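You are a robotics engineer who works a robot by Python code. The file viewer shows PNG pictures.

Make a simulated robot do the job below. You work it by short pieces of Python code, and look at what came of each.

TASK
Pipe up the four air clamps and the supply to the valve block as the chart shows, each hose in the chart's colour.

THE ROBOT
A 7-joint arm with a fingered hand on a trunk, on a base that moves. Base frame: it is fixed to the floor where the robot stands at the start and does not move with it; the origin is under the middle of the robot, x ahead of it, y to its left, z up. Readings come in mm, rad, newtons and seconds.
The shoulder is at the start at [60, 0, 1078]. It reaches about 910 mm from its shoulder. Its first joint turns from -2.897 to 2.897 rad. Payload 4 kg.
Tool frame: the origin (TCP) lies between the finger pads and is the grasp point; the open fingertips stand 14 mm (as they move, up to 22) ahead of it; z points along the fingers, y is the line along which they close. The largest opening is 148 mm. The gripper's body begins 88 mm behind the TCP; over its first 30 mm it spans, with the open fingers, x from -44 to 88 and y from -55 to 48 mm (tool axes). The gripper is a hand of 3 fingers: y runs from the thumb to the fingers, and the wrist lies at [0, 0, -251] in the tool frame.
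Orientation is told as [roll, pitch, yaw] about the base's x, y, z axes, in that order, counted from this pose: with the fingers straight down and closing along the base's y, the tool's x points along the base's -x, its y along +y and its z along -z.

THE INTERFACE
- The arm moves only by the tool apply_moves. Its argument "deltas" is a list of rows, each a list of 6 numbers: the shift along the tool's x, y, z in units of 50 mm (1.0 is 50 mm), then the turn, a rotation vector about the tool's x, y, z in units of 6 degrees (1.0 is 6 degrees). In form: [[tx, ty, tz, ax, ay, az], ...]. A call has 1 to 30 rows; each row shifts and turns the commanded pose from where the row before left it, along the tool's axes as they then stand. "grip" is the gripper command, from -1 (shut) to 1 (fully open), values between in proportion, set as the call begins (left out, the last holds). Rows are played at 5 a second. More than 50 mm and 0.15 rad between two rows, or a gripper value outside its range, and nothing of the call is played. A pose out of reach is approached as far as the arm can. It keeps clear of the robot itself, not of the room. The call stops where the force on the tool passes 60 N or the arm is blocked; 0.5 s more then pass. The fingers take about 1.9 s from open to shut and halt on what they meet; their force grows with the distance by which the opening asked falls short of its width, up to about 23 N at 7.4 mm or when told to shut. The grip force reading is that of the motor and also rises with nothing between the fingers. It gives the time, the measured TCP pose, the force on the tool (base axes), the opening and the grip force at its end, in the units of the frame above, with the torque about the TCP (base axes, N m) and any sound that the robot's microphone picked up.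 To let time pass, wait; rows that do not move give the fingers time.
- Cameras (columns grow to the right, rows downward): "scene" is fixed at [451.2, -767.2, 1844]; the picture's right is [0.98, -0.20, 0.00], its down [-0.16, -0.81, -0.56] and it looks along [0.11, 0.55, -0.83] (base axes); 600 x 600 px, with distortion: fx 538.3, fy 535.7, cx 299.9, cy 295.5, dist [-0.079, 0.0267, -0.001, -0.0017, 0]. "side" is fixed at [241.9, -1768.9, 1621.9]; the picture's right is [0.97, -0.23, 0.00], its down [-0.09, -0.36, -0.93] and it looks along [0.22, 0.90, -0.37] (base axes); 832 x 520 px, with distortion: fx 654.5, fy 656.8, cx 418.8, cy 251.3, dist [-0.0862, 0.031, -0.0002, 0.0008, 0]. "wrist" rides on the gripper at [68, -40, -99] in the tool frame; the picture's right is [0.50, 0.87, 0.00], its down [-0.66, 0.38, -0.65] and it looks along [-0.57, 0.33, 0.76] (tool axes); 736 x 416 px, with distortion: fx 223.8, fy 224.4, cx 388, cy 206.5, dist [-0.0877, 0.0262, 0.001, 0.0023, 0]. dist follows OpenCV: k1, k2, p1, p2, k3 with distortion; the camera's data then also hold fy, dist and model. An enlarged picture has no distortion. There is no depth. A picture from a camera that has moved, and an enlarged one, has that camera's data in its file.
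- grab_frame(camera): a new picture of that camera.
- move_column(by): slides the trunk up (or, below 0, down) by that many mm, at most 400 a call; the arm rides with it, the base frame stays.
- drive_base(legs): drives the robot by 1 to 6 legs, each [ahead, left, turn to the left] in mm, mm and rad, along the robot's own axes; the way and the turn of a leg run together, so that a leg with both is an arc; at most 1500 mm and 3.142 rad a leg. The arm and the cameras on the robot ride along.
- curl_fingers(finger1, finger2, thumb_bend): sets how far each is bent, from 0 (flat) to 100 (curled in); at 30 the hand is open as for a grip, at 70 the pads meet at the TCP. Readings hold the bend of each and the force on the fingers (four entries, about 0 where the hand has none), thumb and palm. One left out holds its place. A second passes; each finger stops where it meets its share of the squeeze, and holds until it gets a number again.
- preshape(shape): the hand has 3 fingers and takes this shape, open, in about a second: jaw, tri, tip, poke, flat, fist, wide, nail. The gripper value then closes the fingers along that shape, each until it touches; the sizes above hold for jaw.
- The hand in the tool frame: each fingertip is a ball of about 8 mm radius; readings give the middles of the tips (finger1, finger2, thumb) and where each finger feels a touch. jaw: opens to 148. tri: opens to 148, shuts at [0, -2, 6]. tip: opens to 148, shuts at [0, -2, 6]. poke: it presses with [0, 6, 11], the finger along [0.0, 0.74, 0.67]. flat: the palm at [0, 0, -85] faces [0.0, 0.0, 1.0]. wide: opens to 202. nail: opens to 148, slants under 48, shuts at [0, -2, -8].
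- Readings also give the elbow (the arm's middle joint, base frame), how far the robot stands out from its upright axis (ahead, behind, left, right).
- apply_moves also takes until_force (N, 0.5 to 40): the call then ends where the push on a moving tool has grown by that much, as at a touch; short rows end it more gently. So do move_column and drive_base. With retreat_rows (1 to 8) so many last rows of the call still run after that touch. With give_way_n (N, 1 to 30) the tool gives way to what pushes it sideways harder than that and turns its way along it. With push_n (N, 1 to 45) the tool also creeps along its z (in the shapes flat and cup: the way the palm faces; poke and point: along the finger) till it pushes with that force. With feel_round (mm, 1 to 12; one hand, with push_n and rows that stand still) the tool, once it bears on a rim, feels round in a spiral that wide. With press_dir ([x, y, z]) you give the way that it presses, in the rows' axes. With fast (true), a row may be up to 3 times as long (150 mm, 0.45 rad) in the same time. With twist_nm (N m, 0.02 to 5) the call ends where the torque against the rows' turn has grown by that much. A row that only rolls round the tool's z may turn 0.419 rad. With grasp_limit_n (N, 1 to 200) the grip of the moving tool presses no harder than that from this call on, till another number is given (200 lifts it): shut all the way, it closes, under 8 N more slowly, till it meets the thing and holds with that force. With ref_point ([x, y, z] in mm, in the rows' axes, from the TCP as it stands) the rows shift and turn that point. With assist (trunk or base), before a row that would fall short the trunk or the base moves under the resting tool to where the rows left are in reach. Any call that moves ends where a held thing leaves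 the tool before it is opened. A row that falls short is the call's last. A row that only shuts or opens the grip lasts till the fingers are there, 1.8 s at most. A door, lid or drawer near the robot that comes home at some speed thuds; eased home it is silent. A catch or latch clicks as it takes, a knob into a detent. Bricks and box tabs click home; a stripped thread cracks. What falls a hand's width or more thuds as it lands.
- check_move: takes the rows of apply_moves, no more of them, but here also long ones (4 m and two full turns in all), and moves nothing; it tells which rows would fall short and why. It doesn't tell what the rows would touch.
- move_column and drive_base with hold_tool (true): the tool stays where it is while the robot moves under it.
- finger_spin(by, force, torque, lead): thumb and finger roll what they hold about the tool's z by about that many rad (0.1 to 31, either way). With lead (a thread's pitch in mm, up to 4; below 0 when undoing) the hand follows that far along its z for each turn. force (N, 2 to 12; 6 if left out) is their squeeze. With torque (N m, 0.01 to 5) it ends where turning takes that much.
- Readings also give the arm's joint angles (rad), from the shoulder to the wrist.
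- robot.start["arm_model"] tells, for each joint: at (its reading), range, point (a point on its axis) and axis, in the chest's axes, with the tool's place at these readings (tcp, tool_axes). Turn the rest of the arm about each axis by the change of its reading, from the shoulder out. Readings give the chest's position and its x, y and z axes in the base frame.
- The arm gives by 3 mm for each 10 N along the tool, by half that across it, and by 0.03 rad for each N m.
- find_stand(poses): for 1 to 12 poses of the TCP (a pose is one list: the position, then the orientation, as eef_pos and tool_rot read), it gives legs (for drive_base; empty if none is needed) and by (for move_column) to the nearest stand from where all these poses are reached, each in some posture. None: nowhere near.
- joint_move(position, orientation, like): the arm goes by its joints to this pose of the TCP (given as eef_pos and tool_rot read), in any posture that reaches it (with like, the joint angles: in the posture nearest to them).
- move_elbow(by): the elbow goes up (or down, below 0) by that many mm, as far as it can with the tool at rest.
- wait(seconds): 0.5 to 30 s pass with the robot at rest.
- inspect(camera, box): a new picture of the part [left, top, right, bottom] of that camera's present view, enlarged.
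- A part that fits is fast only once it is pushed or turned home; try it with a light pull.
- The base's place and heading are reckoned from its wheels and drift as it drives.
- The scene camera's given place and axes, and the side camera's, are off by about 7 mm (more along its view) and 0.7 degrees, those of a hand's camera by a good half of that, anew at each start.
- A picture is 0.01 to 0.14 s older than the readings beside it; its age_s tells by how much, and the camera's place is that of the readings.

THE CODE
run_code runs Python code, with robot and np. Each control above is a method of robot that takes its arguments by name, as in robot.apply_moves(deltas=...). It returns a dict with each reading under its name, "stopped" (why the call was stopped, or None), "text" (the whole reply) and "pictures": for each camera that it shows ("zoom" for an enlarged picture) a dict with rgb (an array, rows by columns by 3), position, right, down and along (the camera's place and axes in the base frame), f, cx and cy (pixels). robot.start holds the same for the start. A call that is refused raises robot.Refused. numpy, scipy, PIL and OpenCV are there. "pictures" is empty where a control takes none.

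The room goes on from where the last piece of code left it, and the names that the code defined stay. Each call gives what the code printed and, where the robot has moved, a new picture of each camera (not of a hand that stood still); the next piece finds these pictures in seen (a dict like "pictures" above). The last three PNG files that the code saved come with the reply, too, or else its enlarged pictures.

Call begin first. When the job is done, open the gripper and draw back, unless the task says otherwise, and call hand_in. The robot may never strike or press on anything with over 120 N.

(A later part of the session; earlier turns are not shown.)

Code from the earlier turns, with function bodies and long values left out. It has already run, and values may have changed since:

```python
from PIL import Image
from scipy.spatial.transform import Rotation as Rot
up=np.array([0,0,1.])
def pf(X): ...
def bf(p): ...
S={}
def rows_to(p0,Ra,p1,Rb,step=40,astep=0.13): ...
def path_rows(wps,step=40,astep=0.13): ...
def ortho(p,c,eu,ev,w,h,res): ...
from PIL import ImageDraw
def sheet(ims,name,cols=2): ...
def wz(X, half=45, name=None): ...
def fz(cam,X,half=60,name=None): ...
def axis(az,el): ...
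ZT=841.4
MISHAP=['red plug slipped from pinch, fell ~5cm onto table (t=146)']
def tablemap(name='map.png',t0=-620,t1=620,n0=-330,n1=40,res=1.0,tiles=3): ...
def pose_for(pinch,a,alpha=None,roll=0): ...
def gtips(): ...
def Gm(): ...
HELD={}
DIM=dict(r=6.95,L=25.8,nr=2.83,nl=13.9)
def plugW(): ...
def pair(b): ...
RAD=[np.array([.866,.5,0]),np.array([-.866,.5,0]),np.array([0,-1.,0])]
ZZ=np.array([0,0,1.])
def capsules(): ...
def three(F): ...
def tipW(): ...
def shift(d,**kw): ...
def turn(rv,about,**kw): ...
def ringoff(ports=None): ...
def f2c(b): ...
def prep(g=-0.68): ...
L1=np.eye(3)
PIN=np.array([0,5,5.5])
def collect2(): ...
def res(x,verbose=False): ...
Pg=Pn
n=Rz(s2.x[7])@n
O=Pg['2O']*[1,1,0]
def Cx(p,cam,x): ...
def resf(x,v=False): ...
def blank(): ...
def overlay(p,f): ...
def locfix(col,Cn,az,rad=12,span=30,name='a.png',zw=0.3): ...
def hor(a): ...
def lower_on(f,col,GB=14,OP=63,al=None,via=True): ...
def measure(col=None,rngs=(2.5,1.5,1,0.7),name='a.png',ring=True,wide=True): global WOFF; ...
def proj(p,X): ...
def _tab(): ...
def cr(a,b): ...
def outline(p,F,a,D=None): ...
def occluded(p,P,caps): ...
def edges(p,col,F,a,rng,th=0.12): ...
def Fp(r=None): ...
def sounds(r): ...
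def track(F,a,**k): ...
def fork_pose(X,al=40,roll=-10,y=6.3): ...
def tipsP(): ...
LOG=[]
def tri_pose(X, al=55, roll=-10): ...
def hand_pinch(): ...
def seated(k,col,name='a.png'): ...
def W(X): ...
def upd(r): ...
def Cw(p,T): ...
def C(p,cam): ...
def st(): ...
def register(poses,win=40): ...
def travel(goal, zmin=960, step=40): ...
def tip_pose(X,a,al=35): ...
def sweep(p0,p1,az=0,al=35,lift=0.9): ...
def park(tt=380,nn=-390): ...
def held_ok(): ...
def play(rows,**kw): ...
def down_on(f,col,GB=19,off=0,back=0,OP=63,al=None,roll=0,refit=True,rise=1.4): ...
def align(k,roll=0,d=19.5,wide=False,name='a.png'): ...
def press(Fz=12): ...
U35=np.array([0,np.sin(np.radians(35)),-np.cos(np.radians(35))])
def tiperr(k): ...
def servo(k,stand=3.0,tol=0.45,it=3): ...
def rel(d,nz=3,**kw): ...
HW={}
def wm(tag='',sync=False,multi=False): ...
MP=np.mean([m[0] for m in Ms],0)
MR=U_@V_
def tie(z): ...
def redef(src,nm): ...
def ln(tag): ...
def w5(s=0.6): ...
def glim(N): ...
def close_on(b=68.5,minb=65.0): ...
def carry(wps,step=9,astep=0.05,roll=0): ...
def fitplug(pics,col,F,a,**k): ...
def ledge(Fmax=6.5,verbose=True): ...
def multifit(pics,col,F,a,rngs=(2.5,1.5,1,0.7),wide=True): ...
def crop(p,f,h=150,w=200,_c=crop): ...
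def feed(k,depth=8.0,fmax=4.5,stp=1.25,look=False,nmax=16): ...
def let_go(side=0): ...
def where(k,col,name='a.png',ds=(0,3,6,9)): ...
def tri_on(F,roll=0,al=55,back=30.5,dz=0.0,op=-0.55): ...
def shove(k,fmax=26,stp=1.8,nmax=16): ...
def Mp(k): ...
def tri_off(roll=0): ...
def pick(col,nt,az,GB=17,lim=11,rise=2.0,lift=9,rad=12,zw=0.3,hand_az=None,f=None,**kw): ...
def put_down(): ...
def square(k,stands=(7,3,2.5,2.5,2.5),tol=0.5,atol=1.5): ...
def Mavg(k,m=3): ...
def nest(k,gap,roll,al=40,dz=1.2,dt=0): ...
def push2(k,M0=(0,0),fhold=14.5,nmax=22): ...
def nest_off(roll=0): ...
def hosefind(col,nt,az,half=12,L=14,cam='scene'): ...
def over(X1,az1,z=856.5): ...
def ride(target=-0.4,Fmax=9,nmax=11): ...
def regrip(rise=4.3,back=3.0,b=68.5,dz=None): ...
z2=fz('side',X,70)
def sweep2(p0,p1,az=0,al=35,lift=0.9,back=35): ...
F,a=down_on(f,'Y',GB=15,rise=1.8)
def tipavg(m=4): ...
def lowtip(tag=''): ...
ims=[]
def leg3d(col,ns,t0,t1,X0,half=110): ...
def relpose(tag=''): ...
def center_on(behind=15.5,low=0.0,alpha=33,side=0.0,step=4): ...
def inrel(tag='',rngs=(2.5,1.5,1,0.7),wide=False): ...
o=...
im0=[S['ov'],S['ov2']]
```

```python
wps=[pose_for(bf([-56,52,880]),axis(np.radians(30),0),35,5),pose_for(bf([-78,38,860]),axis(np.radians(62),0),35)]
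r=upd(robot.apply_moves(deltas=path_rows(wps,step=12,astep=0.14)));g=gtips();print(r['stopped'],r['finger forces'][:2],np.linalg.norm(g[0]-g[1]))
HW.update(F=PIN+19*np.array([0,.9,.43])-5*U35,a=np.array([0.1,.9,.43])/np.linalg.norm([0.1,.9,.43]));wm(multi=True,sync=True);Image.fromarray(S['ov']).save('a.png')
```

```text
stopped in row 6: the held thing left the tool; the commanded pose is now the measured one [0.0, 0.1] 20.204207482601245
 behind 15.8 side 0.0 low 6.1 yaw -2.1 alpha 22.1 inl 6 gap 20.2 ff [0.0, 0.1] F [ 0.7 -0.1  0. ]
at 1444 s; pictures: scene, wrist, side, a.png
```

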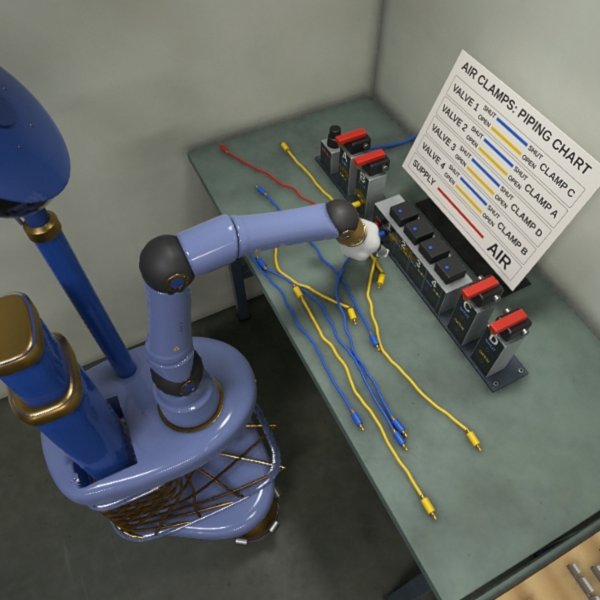

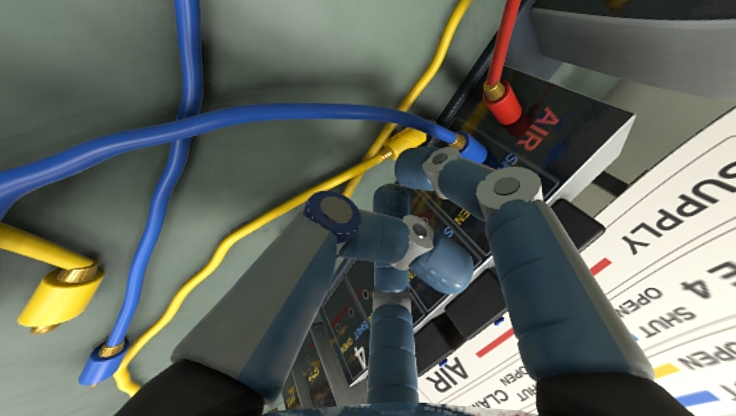

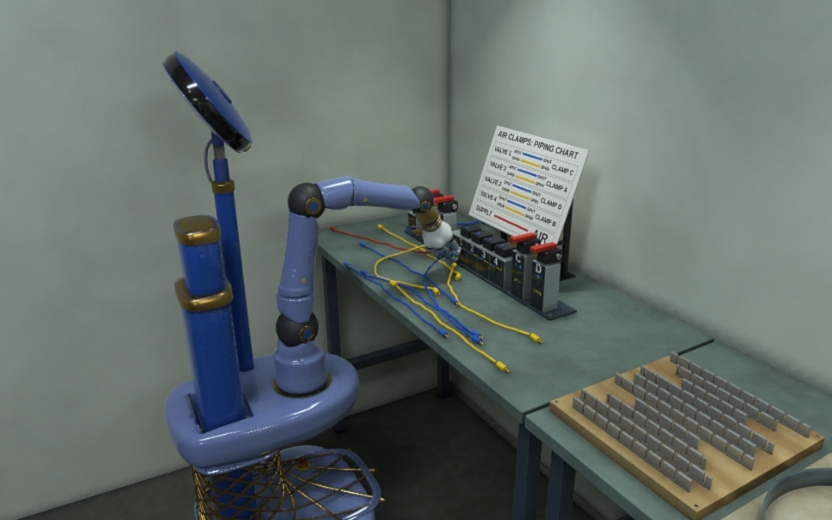

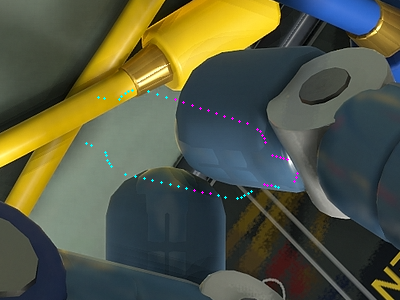

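```python
MISHAP.append('Y3.L slipped from pinch, fell ~3 cm onto table (t=1444)')
S['holding']=False;pair(63);rel(up*50-n*25,step=15,nz=0);park();_=tablemap()
Image.fromarray(fz('scene',bf([-70,60,850]),100)['rgb']).save('a.png')
```

```text
at 1450 s; pictures: scene, wrist, side, map.png, a.png
```

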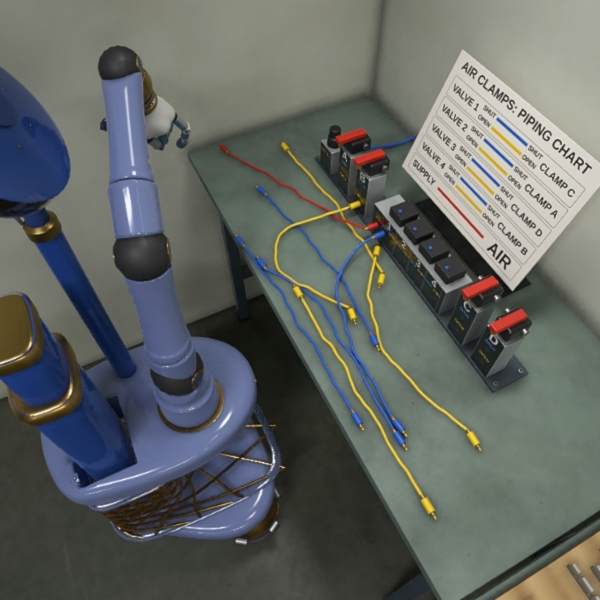

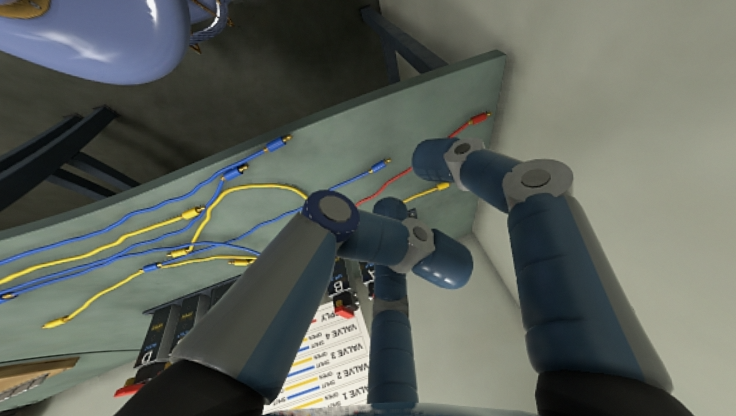

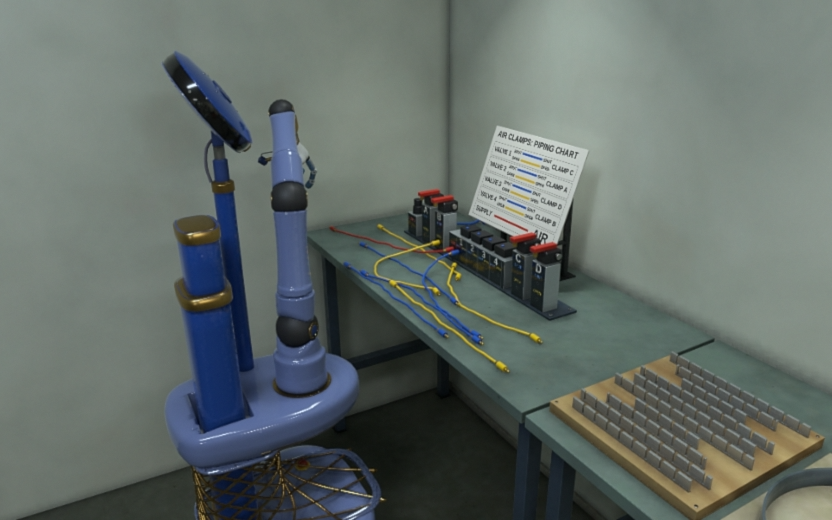

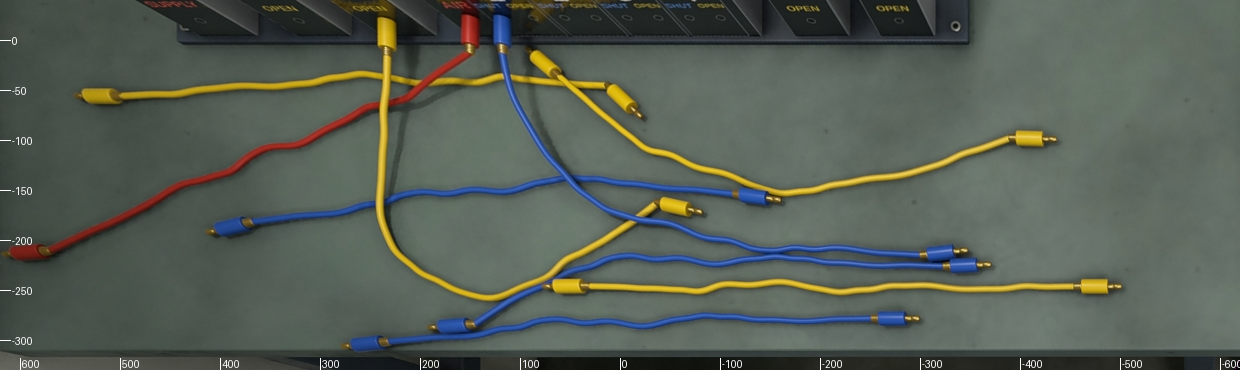

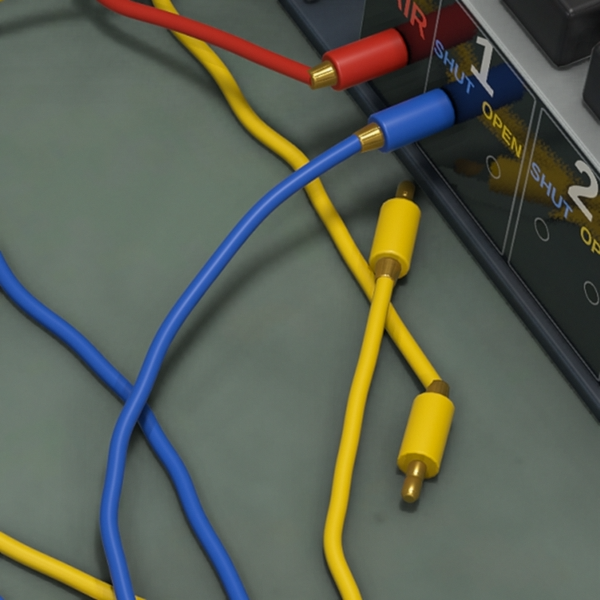

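```python
def topview(half=55,res=0.3):
    F,a=plugW();X=F-35*a;z=tie(wz(X,60));im,_=ortho(z,X,hor(a),np.cross(hor(a),up),120,70,res);return im
f=locfix('Y',bf([-100,-410,848]),-90,name='b.png')
pick('Y',(-100,-410),-90,GB=18,lim=14,rise=1.9,f=f,lift=3);ims=[topview()]
F,a=plugW();J=pf(F-35*a);print(J)
def about(J,az,z=851.5): a=np.array([np.cos(np.radians(az)),np.sin(np.radians(az))]);return (J[0]+35*a[0],J[1]+35*a[1],z,az)
for az in (-115,-90,-65,-40):
    carry([about(J,az)]);wm(sync=True);ims.append(topview());print('   M',np.round(S['r']['moment'],3))
Image.fromarray(np.vstack([np.hstack(ims[:3]),np.hstack(ims[3:]+[ims[0]*0])])).save('a.png')
```

```text
fix 0.83 F [-100.1 -423.7  848.2] az/el [-92.5   1.2] [73, 61] 102 0.12
STOPPED stopped in row 25: the force on the tool passed its limit at 103 N (the readings are from after the stop); the commanded
Traceback (most recent call last):
  File "code173", line 4, in <module>
    pick('Y',(-100,-410),-90,GB=18,lim=14,rise=1.9,f=f,lift=3);ims=[topview()]
    ~~~~^^^^^^^^^^^^^^^^^^^^^^^^^^^^^^^^^^^^^^^^^^^^^^^^^^^^^^
  File "code126", line 7, in pick
    glim(lim);F,a=down_on(f,col,GB=GB,rise=rise,**kw)
                  ~~~~~~~^^^^^^^^^^^^^^^^^^^^^^^^^^^^
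  File "code86", line 6, in down_on
    else: travel(goal,step=35)
          ~~~~~~^^^^^^^^^^^^^^
  File "code73", line 12, in travel
    if r['stopped']: raise RuntimeError(r['stopped'])
                     ^^^^^^^^^^^^^^^^^^^^^^^^^^^^^^^^
RuntimeError: stopped in row 25: the force on the tool passed its limit at 103 N (the readings are from after the stop); the commanded pose is now the measured one
at 1456 s; hardest force stop 103 N; pictures: scene, wrist, side, b.png
```

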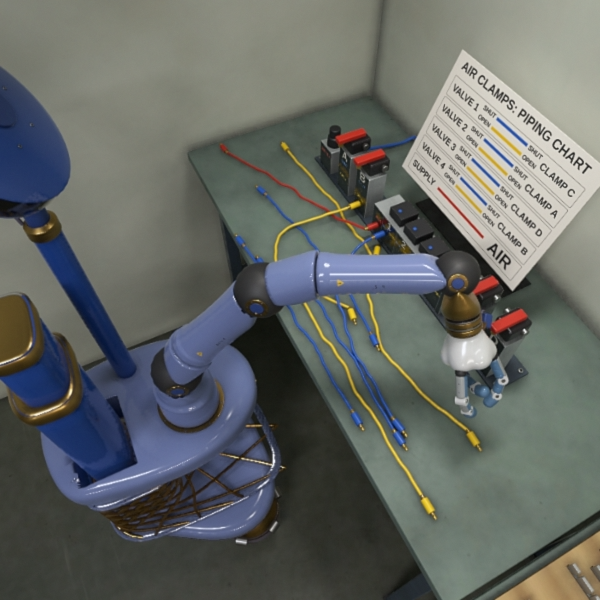

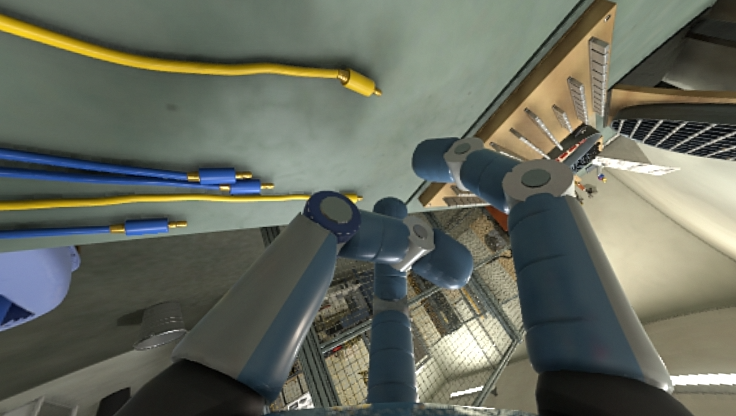

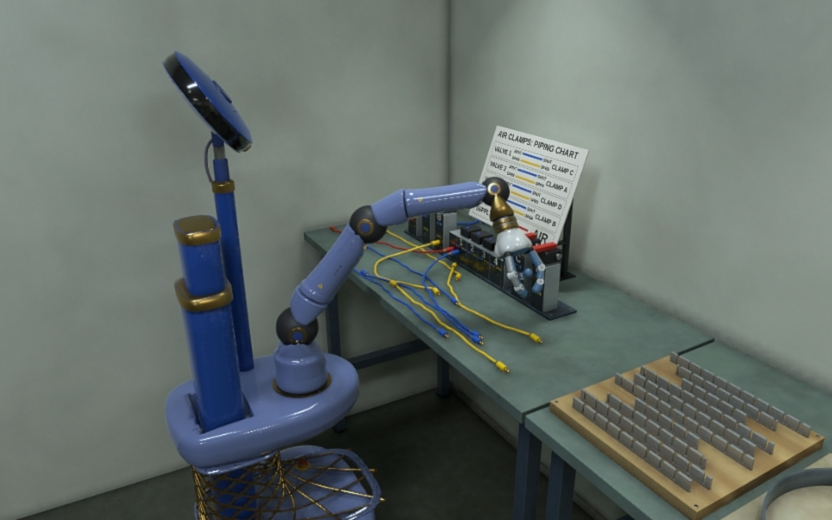

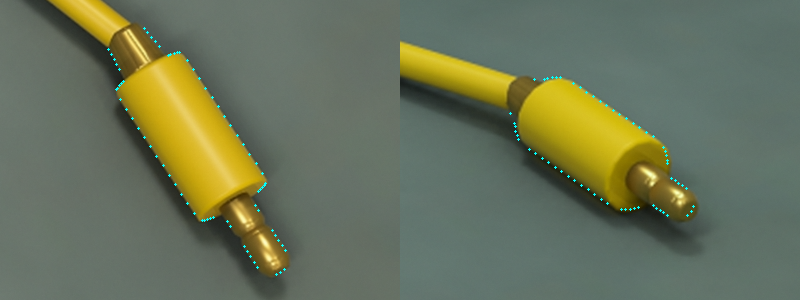

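```python
upd(robot.wait(seconds=0.5));print(Fp().round(1),'tcp',pf(S['p']).round(1),'cam',pf(S['p']+S['R']@MP).round(1),LOG[-2:])
X=bf([0,-270,940]);ims=[]
for cam in ('side','scene'):
    z=fz(cam,X,110);ims.append(np.array(Image.fromarray(z['rgb']).resize((int(z['rgb'].shape[1]*450/z['rgb'].shape[0]),450))))
Image.fromarray(np.hstack(ims)).save('a.png')
shift(-n*70+up*10,step=15);shift(-n*120+up*50,step=30)
ims=[]
for cam in ('side','scene'):
    p0=C(robot.start['pictures'][cam],cam);u,v=proj(p0,X)[0].astype(int);h=45 if cam=='side' else 65
    now=robot.grab_frame(camera=cam)['pictures'][cam]['rgb']
    ims.append(np.hstack([np.array(Image.fromarray(np.array(q)[v-h:v+h,u-h:u+h]).resize((450,450),Image.BICUBIC)) for q in (robot.start['pictures'][cam]['rgb'],now)]))
Image.fromarray(np.vstack(ims)).save('b.png')
```

```text
[-0.8 -0.1  0.1] tcp [-105.6 -377.   963.2] cam [ -49.  -294.2 1019.3] [(1002.3, 'snap'), (1202.4, 'snap')]
at 1460 s; pictures: scene, wrist, side, a.png, b.png
```

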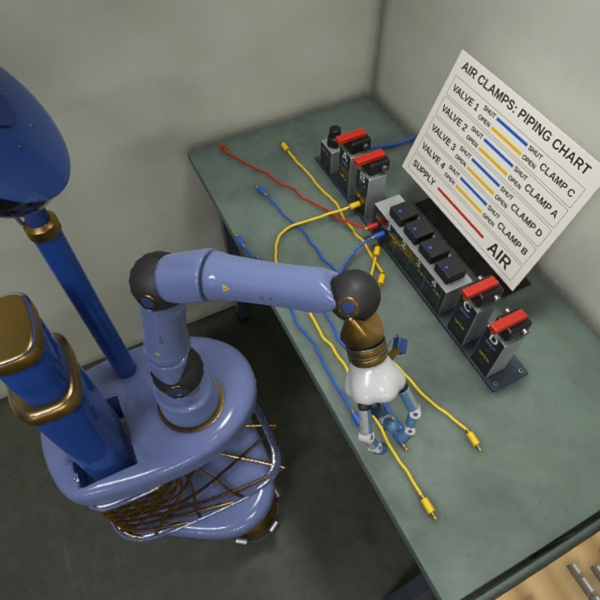

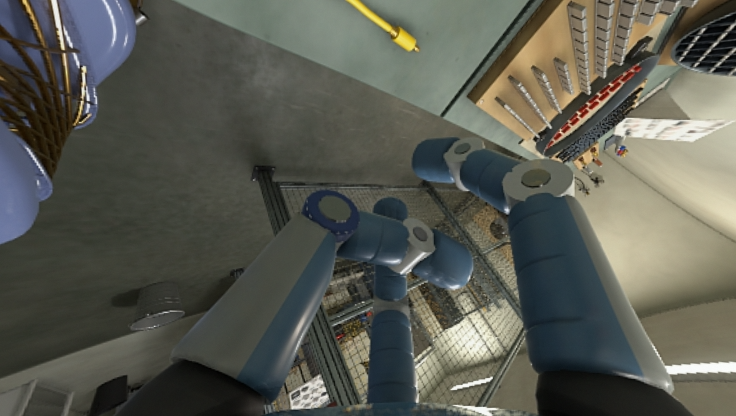

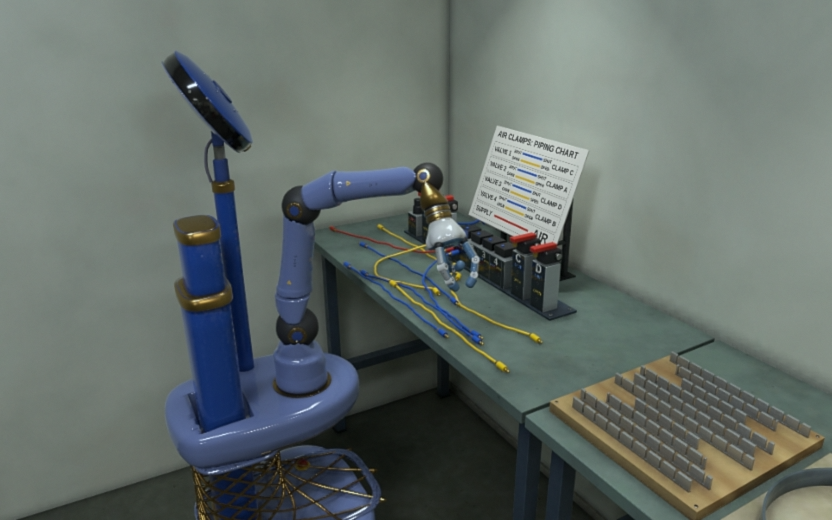

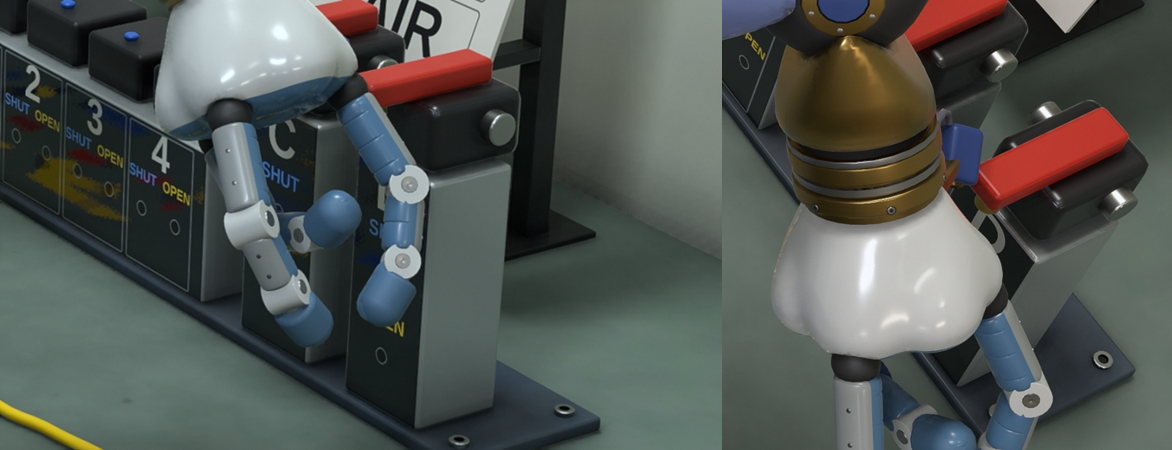

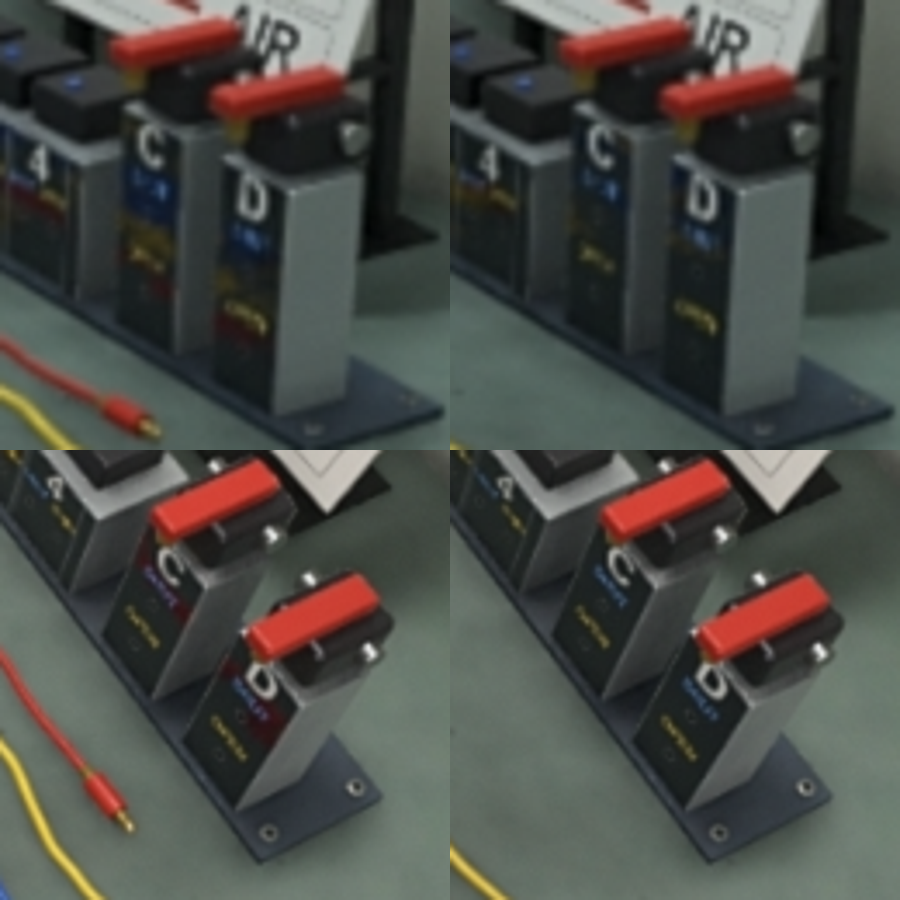

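```python
MISHAP.append('hand camera struck overhanging arm of clamp D while descending, force stop 103 N; clamp unchanged (t=1456)')
BOX=[]
for tc in (290.8,205.5,-204.5,-289.6):
    BOX+= [((0,tc-28,ZT),(62,tc+28,975)),((8,tc-34,975),(62,tc+34,1003)),((-25,tc-11,978),(52,tc+11,1014))]
BOX+=[((0,-138,ZT),(70,138,938)),((8,-135,938),(65,105,962)),((0,360,ZT),(60,412,985))]
def drawboxes(z):
    im=Image.fromarray(z['rgb']);d=ImageDraw.Draw(im)
    for lo,hi in BOX:
        P=np.array([[(lo,hi)[i][0],(lo,hi)[j][1],(lo,hi)[k][2]] for i in (0,1) for j in (0,1) for k in (0,1)]);uv=proj(z,[bf(p) for p in P])
        for a_ in range(8):
            for b_ in (1,2,4):
                if not a_&b_: d.line([*uv[a_],*uv[a_|b_]],fill=(0,255,255))
    return np.array(im)
Image.fromarray(np.hstack([drawboxes(fz('side',bf([10,-200,940]),130)),drawboxes(fz('scene',bf([10,-200,940]),150))[:520]])).save('a.png')
Image.fromarray(np.hstack([drawboxes(fz('side',bf([10,260,940]),130)),drawboxes(fz('scene',bf([10,260,940]),170))[:520]])).save('b.png')
# hand model
HANDC=[(MP-12*MR[:,2],MP-12*MR[:,2],27),(MP-12*MR[:,2],np.array([28,-16,-160.]),16),(np.array([0,0,-105.]),np.array([0,0,-125.]),52),(np.array([0,0,-130.]),np.array([0,0,-250.]),42),(np.array([0,0,-251.]),np.array([0,0,-251.]),58)]
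z=fz('scene',S['p']-110*S['R'][:,2],150);z2=fz('side',S['p']-110*S['R'][:,2],170);o=[]
for q in (z,z2):
    im=Image.fromarray(q['rgb']);d=ImageDraw.Draw(im)
    for a_,b_,r_ in HANDC:
        for s_ in (0,0.5,1):
            X=S['p']+S['R']@(a_+(b_-a_)*s_);u,v=proj(q,X)[0];rr=r_*q['f']/np.linalg.norm(X-q['position']);d.ellipse([u-rr,v-rr,u+rr,v+rr],outline=(0,255,0))
    o.append(np.array(im)[:520] if im.height==520 else np.array(im)[40:560])
Image.fromarray(np.hstack(o)).save('c.png');print(MP,L1)
```

```text
Traceback (most recent call last):
  File "code175", line 14, in <module>
    Image.fromarray(np.hstack([drawboxes(fz('side',bf([10,-200,940]),130)),drawboxes(fz('scene',bf([10,-200,940]),150))[:520]])).save('a.png')
                    ~~~~~~~~~^^^^^^^^^^^^^^^^^^^^^^^^^^^^^^^^^^^^^^^^^^^^^^^^^^^^^^^^^^^^^^^^^^^^^^^^^^^^^^^^^^^^^^^^^^^^^^^^^^
ValueError: all the input array dimensions except for the concatenation axis must match exactly, but along dimension 0, the array at index 0 has size 518 and the array at index 1 has size 520
at 1460 s; pictures: 2294_zoom.png, 2295_zoom.png
```

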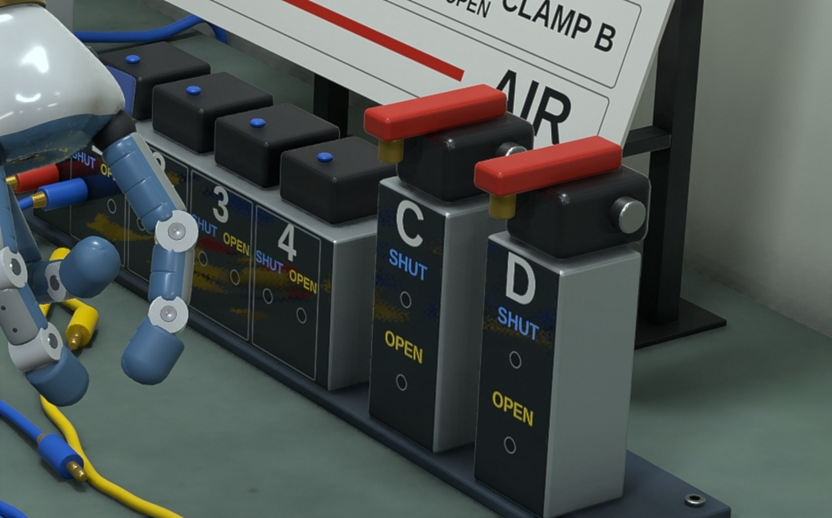

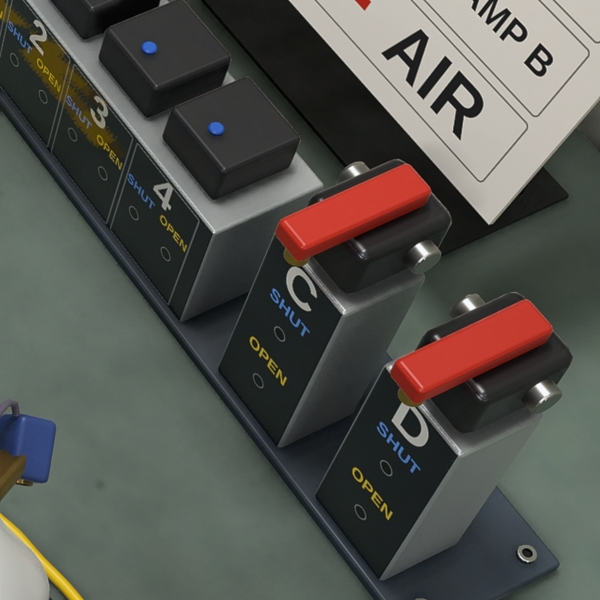

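```python
def hcat(ims,h=450): return np.hstack([np.array(Image.fromarray(np.asarray(i).astype(np.uint8)).resize((int(i.shape[1]*h/i.shape[0]),h))) for i in ims])
Image.fromarray(hcat([drawboxes(fz('side',bf([10,-200,940]),130)),drawboxes(fz('scene',bf([10,-200,940]),150))],520)).save('a.png')
Image.fromarray(hcat([drawboxes(fz('side',bf([10,260,940]),130)),drawboxes(fz('scene',bf([10,260,940]),170))],520)).save('b.png')
HANDC=[(MP-12*MR[:,2],MP-12*MR[:,2],27),(MP-12*MR[:,2],np.array([28,-16,-160.]),16),(np.array([0,0,-105.]),np.array([0,0,-125.]),52),(np.array([0,0,-130.]),np.array([0,0,-250.]),42),(np.array([0,0,-251.]),np.array([0,0,-251.]),58)]
z=fz('scene',S['p']-110*S['R'][:,2],170);z2=fz('side',S['p']-110*S['R'][:,2],190);o=[]
for q in (z,z2):
    im=Image.fromarray(q['rgb']);d=ImageDraw.Draw(im)
    for a_,b_,r_ in HANDC:
        for s_ in (0,0.5,1):
            X=S['p']+S['R']@(a_+(b_-a_)*s_);u,v=proj(q,X)[0];rr=r_*q['f']/np.linalg.norm(X-q['position']);d.ellipse([u-rr,v-rr,u+rr,v+rr],outline=(0,255,0))
    o.append(np.array(im))
Image.fromarray(hcat(o,520)).save('c.png');print(MP,L1)
```

```text
[ 57.32655811 -35.62168211 -92.98156711] [[1. 0. 0.]
 [0. 1. 0.]
 [0. 0. 1.]]
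at 1460 s; pictures: a.png, b.png, c.png
```

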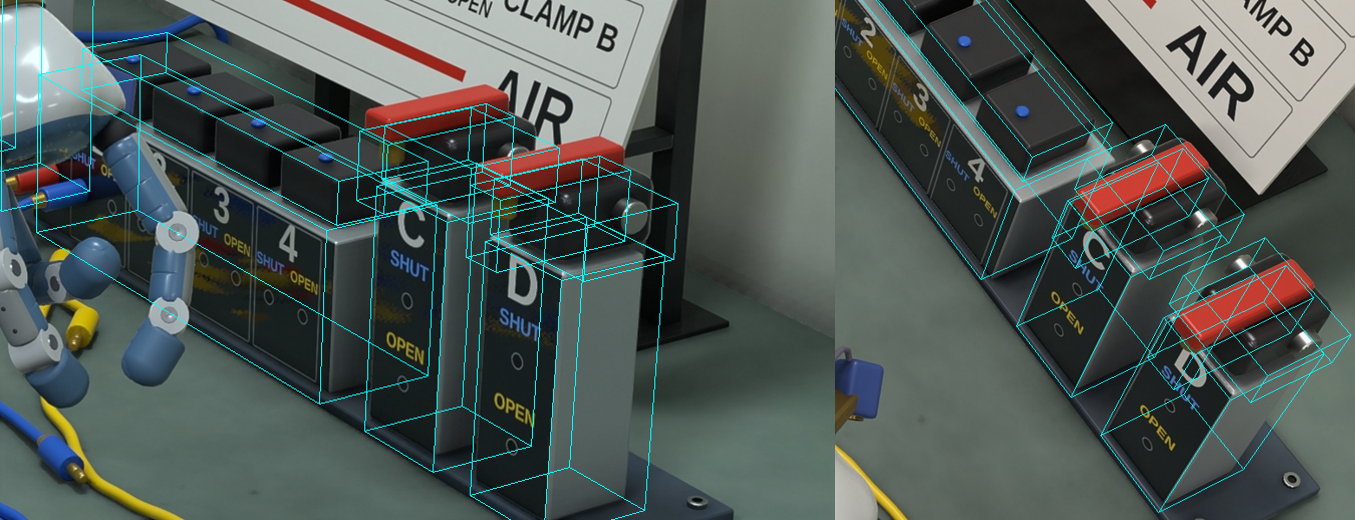

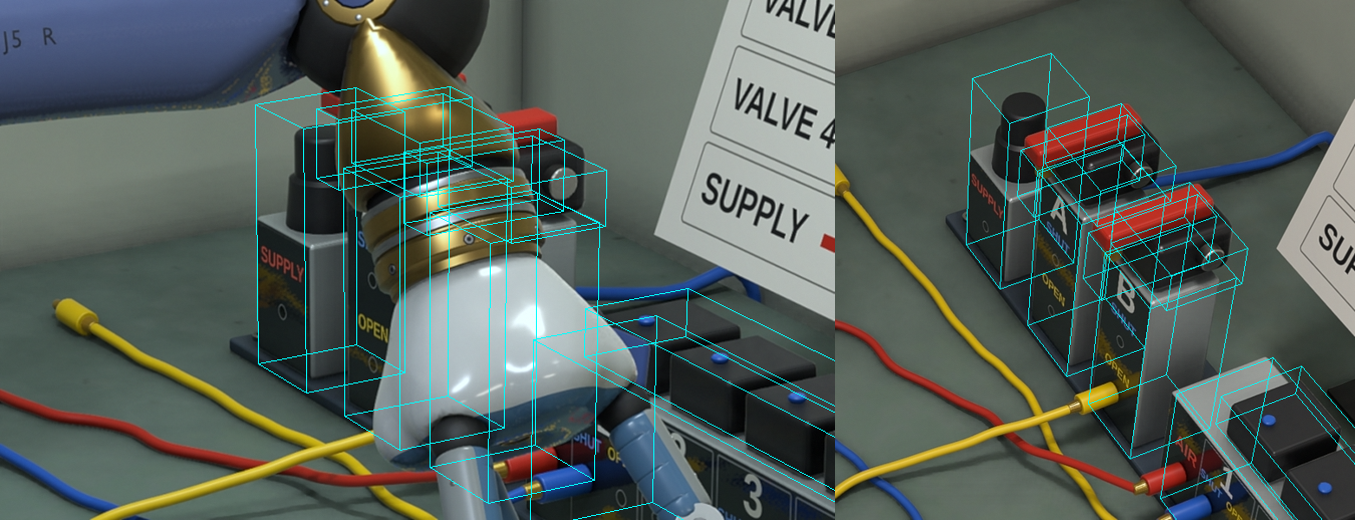

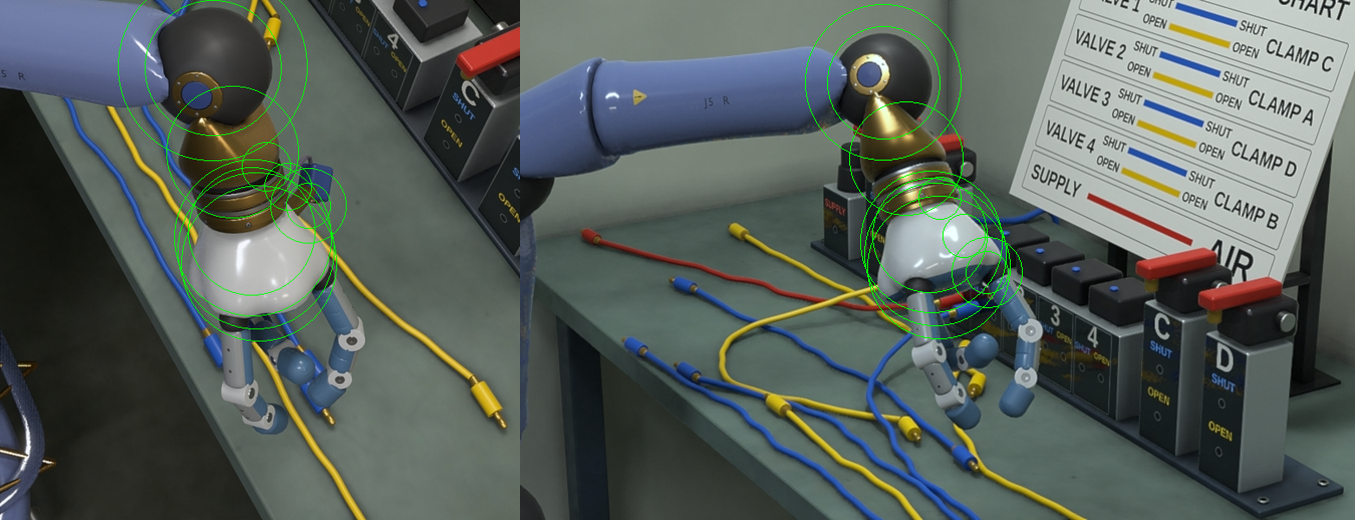

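```python
BOX=[]
for tc in (290.8,205.5,-204.5,-289.6):
    BOX+= [((0,tc-27,ZT),(58,tc+27,978)),((5,tc-34,975),(64,tc+34,1011)),((-24,tc-11,984),(64,tc+11,1025))]
BOX+=[((0,-137,ZT),(70,152,934)),((6,-130,934),(65,105,962)),((0,360,ZT),(60,412,985)),((90,-260,ZT),(250,260,1300)),((-320,-900,ZT-50),(400,640,ZT))]
BLO=np.array([b[0] for b in BOX],float);BHI=np.array([b[1] for b in BOX],float)
cc=MP-30*MR[:,2]
HANDC=[(cc,cc,27),(cc,np.array([25,-15,-135.]),16),(np.array([0,0,-105.]),np.array([0,0,-125.]),50),(np.array([0,0,-130.]),np.array([0,0,-250.]),40),(np.array([0,0,-251.]),np.array([0,0,-251.]),52)]
HP=np.array([[*(a_+(b_-a_)*s_),r_] for a_,b_,r_ in HANDC for s_ in np.linspace(0,1,1+int(np.linalg.norm(b_-a_)/15))])
def clearance(p,R):
    T=np.array(S['r']['fingertips']);FP=[]
    for i in range(3):
        if T[i][2]<-25: FP+=[[*T[i],9],[*(RAD[i]*23-39*ZZ),11]]
        else: FP+=[[*T[i],8.5],[*(T[i]+17*RAD[i]-13*ZZ),10],[*(T[i]+32*RAD[i]-41*ZZ),11]]
    out=[]
    for Q,m in ((HP,len(BOX)),(np.array(FP),len(BOX)-1)):
        X=pf(p+Q[:,:3]@R.T)[:,None];d=np.linalg.norm(np.maximum(0,np.maximum(BLO[:m]-X,X-BHI[:m])),axis=2)-Q[:,3:4];out.append(d.min())
    return out
def path_rows(wps,step=40,astep=0.13):
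    p,R=S['p'],S['R'];rows=[];c0=clearance(p,R)
    for p1,R1 in wps:
        p1=np.array(p1,float); R1=R if R1 is None else R1
        rv=Rot.from_matrix(R.T@R1).as_rotvec();m=1+int(max(np.linalg.norm(p1-p)/8,np.linalg.norm(rv)/0.05))
        for s_ in np.linspace(0,1,m+1)[1:]:
            q=p+(p1-p)*s_;c=clearance(q,R@Rot.from_rotvec(rv*s_).as_matrix())
            if c[0]<min(5,c0[0]-1.5) or c[1]<min(0.5,c0[1]-1.5): raise RuntimeError('clearance %.0f %.0f at %s'%(c[0],c[1],pf(q).round()))
        rows+=rows_to(p,R,p1,R1,step,astep);p,R=p1,R1
    return rows
def travel(goal,zmin=960,step=40):
    p1,R1=goal;z=max(zmin,p1[2]);p0=S['p'];wps=[]
    if p0[2]<z-3: wps.append((p0*[1,1,0]+up*z-n*max(0,min(45,(p0-O)@n+110)),None))
    wps.append((p1*[1,1,0]+up*z-n*max(0,min(45,(p1-O)@n+110)),R1))
    tx=robot.check_move(deltas=path_rows(wps+[(p1,R1)],step=150,astep=0.4))['text']
    if 'every row' not in tx: raise RuntimeError(tx)
    r=play(path_rows(wps,step=step,astep=0.12))
    if not r['stopped']: r=play(path_rows([(p1,R1)],step=16))
    if r['stopped']: raise RuntimeError(r['stopped'])
for nm,P in dict(hit=pose_for(bf([-100,-402,930]),axis(np.radians(-92),0)),BO=pose_for(Pg['BO']-23*n,n,33),CS=pose_for(Pg['CS']-23*n,n,33),CSnest=pose_for(Pg['CS']-30*n,n,40),v=pose_for(Pg['1O']-23*n,n,25,12)).items(): print(nm,np.round(clearance(*P),1))
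sweep((-96,-338),(-160,-338),az=0,al=25)
shift(-n*60+up*70,step=25);park(tt=100,nn=-420);_=tablemap()
```

```text
hit [-27.   83.9]
BO [15.2  9.1]
CS [13.4  2.1]
CSnest [30.9 10.2]
v [32.2  5.9]
touch at 850.6 [1.  0.2 1.5]
swept to [-160.2 -338.7  852.3] [-0.4  0.5 -0.4] 
STOPPED SHORT n: row 11 (row 11: the arm would meet the robot's body; short by 25.0 mm and 0.035 rad)
at 1480 s; pictures: scene, wrist, side, map.png
```

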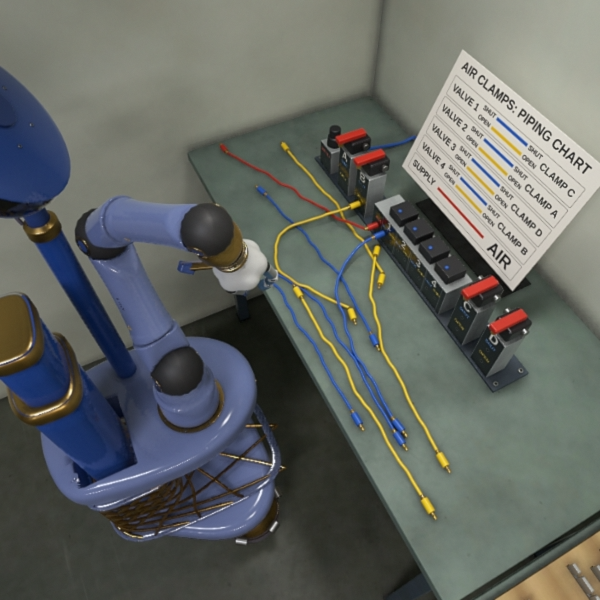

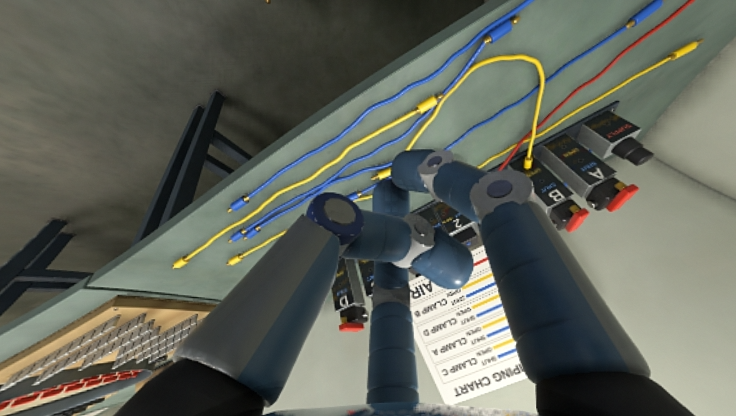

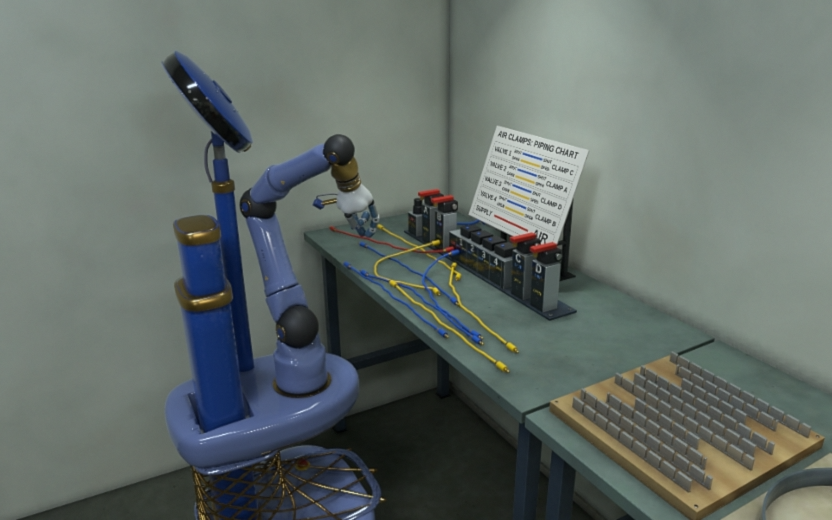

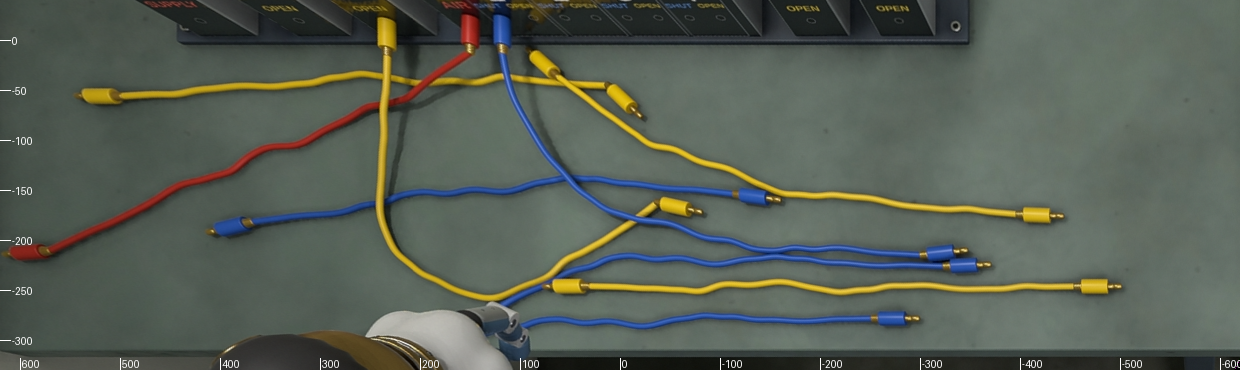

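```python
f=locfix('Y',bf([-176,-417,848]),-93,name='b.png')
pick('Y',(-176,-417),-93,GB=18,lim=14,rise=1.9,f=f,lift=3);ims=[topview()]
F,a=plugW();J=pf(F-35*a);print(J)
def about(J,az,z=851.5): a=np.array([np.cos(np.radians(az)),np.sin(np.radians(az))]);return (J[0]+35*a[0],J[1]+35*a[1],z,az)
for az in (-70,-50):
    carry([about(J,az)]);wm(sync=True);ims.append(topview());print('   M',np.round(S['r']['moment'],3))
Image.fromarray(np.hstack(ims)).save('a.png')
```

```text
fix 0.81 F [-176.5 -430.9  847.9] az/el [-92.6   0.7] [73, 61] 109 0.09
Traceback (most recent call last):
  File "code178", line 2, in <module>
    pick('Y',(-176,-417),-93,GB=18,lim=14,rise=1.9,f=f,lift=3);ims=[topview()]
    ~~~~^^^^^^^^^^^^^^^^^^^^^^^^^^^^^^^^^^^^^^^^^^^^^^^^^^^^^^
  File "code126", line 7, in pick
    glim(lim);F,a=down_on(f,col,GB=GB,rise=rise,**kw)
                  ~~~~~~~^^^^^^^^^^^^^^^^^^^^^^^^^^^^
  File "code86", line 6, in down_on
    else: travel(goal,step=35)
          ~~~~~~^^^^^^^^^^^^^^
  File "code177", line 33, in travel
    if 'every row' not in tx: raise RuntimeError(tx)
                              ^^^^^^^^^^^^^^^^^^^^^^
RuntimeError: would fall short: row 6, 7 (row 6: joint 1 at its end (1 is at the shoulder); short by 15.0 mm and 0.07 rad; another posture of the arm reaches the last pose; with assist the robot looks for a place from which the rows are in reach)
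fingertips at the last pose, as now bent (base frame): [[777.0, -484.0, 875.0], [742.0, -493.0, 875.0], [757.0, -479.0, 922.0]]
at 1481 s; pictures: scene, wrist, side, b.png
```

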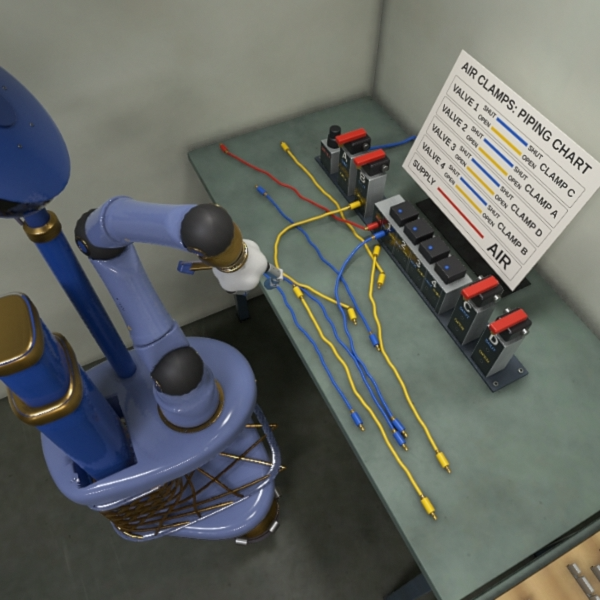

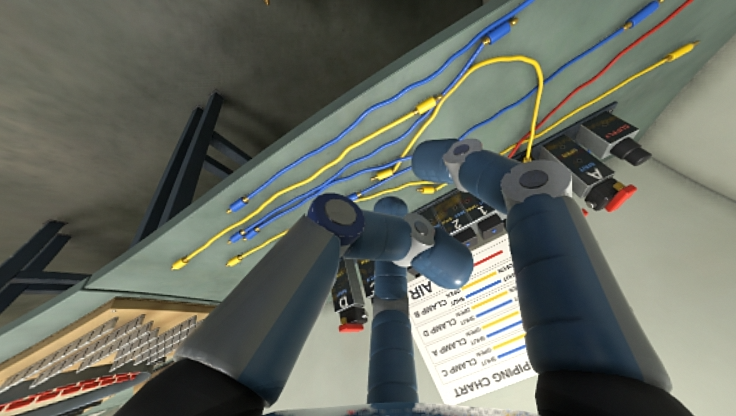

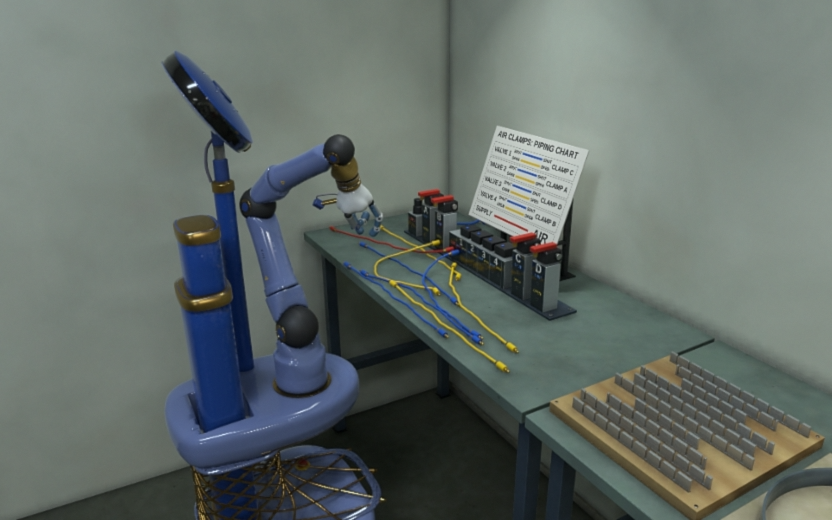

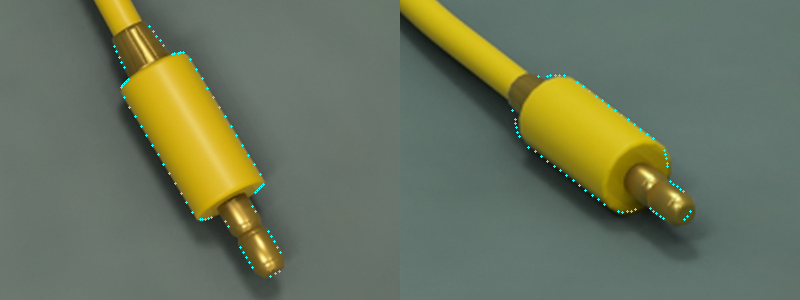

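```python
Q0=[-0.923,0.052,0.38,1.052,-0.182,1.723,0.424]
def home(): 
    r=upd(robot.joint_move(position=[327.9,203.8,1085.7],orientation=[0.352,0.0,-0.484],like=Q0));print(r['joint angles'],r['stopped'])
print(S['r']['joint angles']);home()
pick('Y',(-176,-417),-93,GB=18,lim=14,rise=1.9,f=f,lift=3);ims=[topview()]
F,a=plugW();J=pf(F-35*a);print(J)
def about(J,az,z=851.5): a=np.array([np.cos(np.radians(az)),np.sin(np.radians(az))]);return (J[0]+35*a[0],J[1]+35*a[1],z,az)
for az in (-70,-50):
    carry([about(J,az)]);wm(sync=True);ims.append(topview());print('   M',np.round(S['r']['moment'],3))
Image.fromarray(np.hstack(ims)).save('a.png')
```

```text
[1.293, -0.585, 0.244, 1.688, 0.557, 1.998, -1.443]
[-0.691, 0.052, 0.634, 1.065, -0.201, 1.717, 0.436] None
wrist F [-175.4 -431.4  848.1] az/el [-91.4   0.8] [48] 40 0.18
down [[-157.1, -422.2, 850.0], [-192.9, -420.0, 849.8]] [-0.   0.4  1.6] stopped in row 7: th
bend [66.0, 67.0] ff [6.5, 7.0] gap 24.0 tips z [850.2 850.6] F [-0.1 -0.7  2. ]
held behind 13.0 side 1.0 low 1.7 yaw -3.6 alpha 36.0 inl 32 gap 25.0 ff [5.5, 5.9] F [ 0.1 -0.7  0.7]
[-170.7491212  -393.15395954  849.9753916 ]
(np.float64(-158.77841618073663), np.float64(-426.04320126371675), 851.5, -70) F [-0.4  0.4 -0.3] ff [5.7, 5.8] gap 23.2
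 behind 12.4 side 1.2 low 1.7 yaw -4.8 alpha 34.5 inl 26 gap 23.2 ff [5.7, 5.8] F [-0.4  0.4 -0.3]
   M [0.   0.04 0.01]
(np.float64(-148.25155485810615), np.float64(-419.9655150453742), 851.5, -50) F [ 0.1  0.5 -0.5] ff [5.8, 5.9] gap 23.3
 behind 13.5 side 0.7 low 3.0 yaw -14.1 alpha 32.5 inl 21 gap 23.3 ff [5.8, 5.9] F [ 0.1  0.5 -0.5]
   M [ 0.01  0.   -0.01]
at 1507 s; pictures: scene, wrist, side, a.png
```

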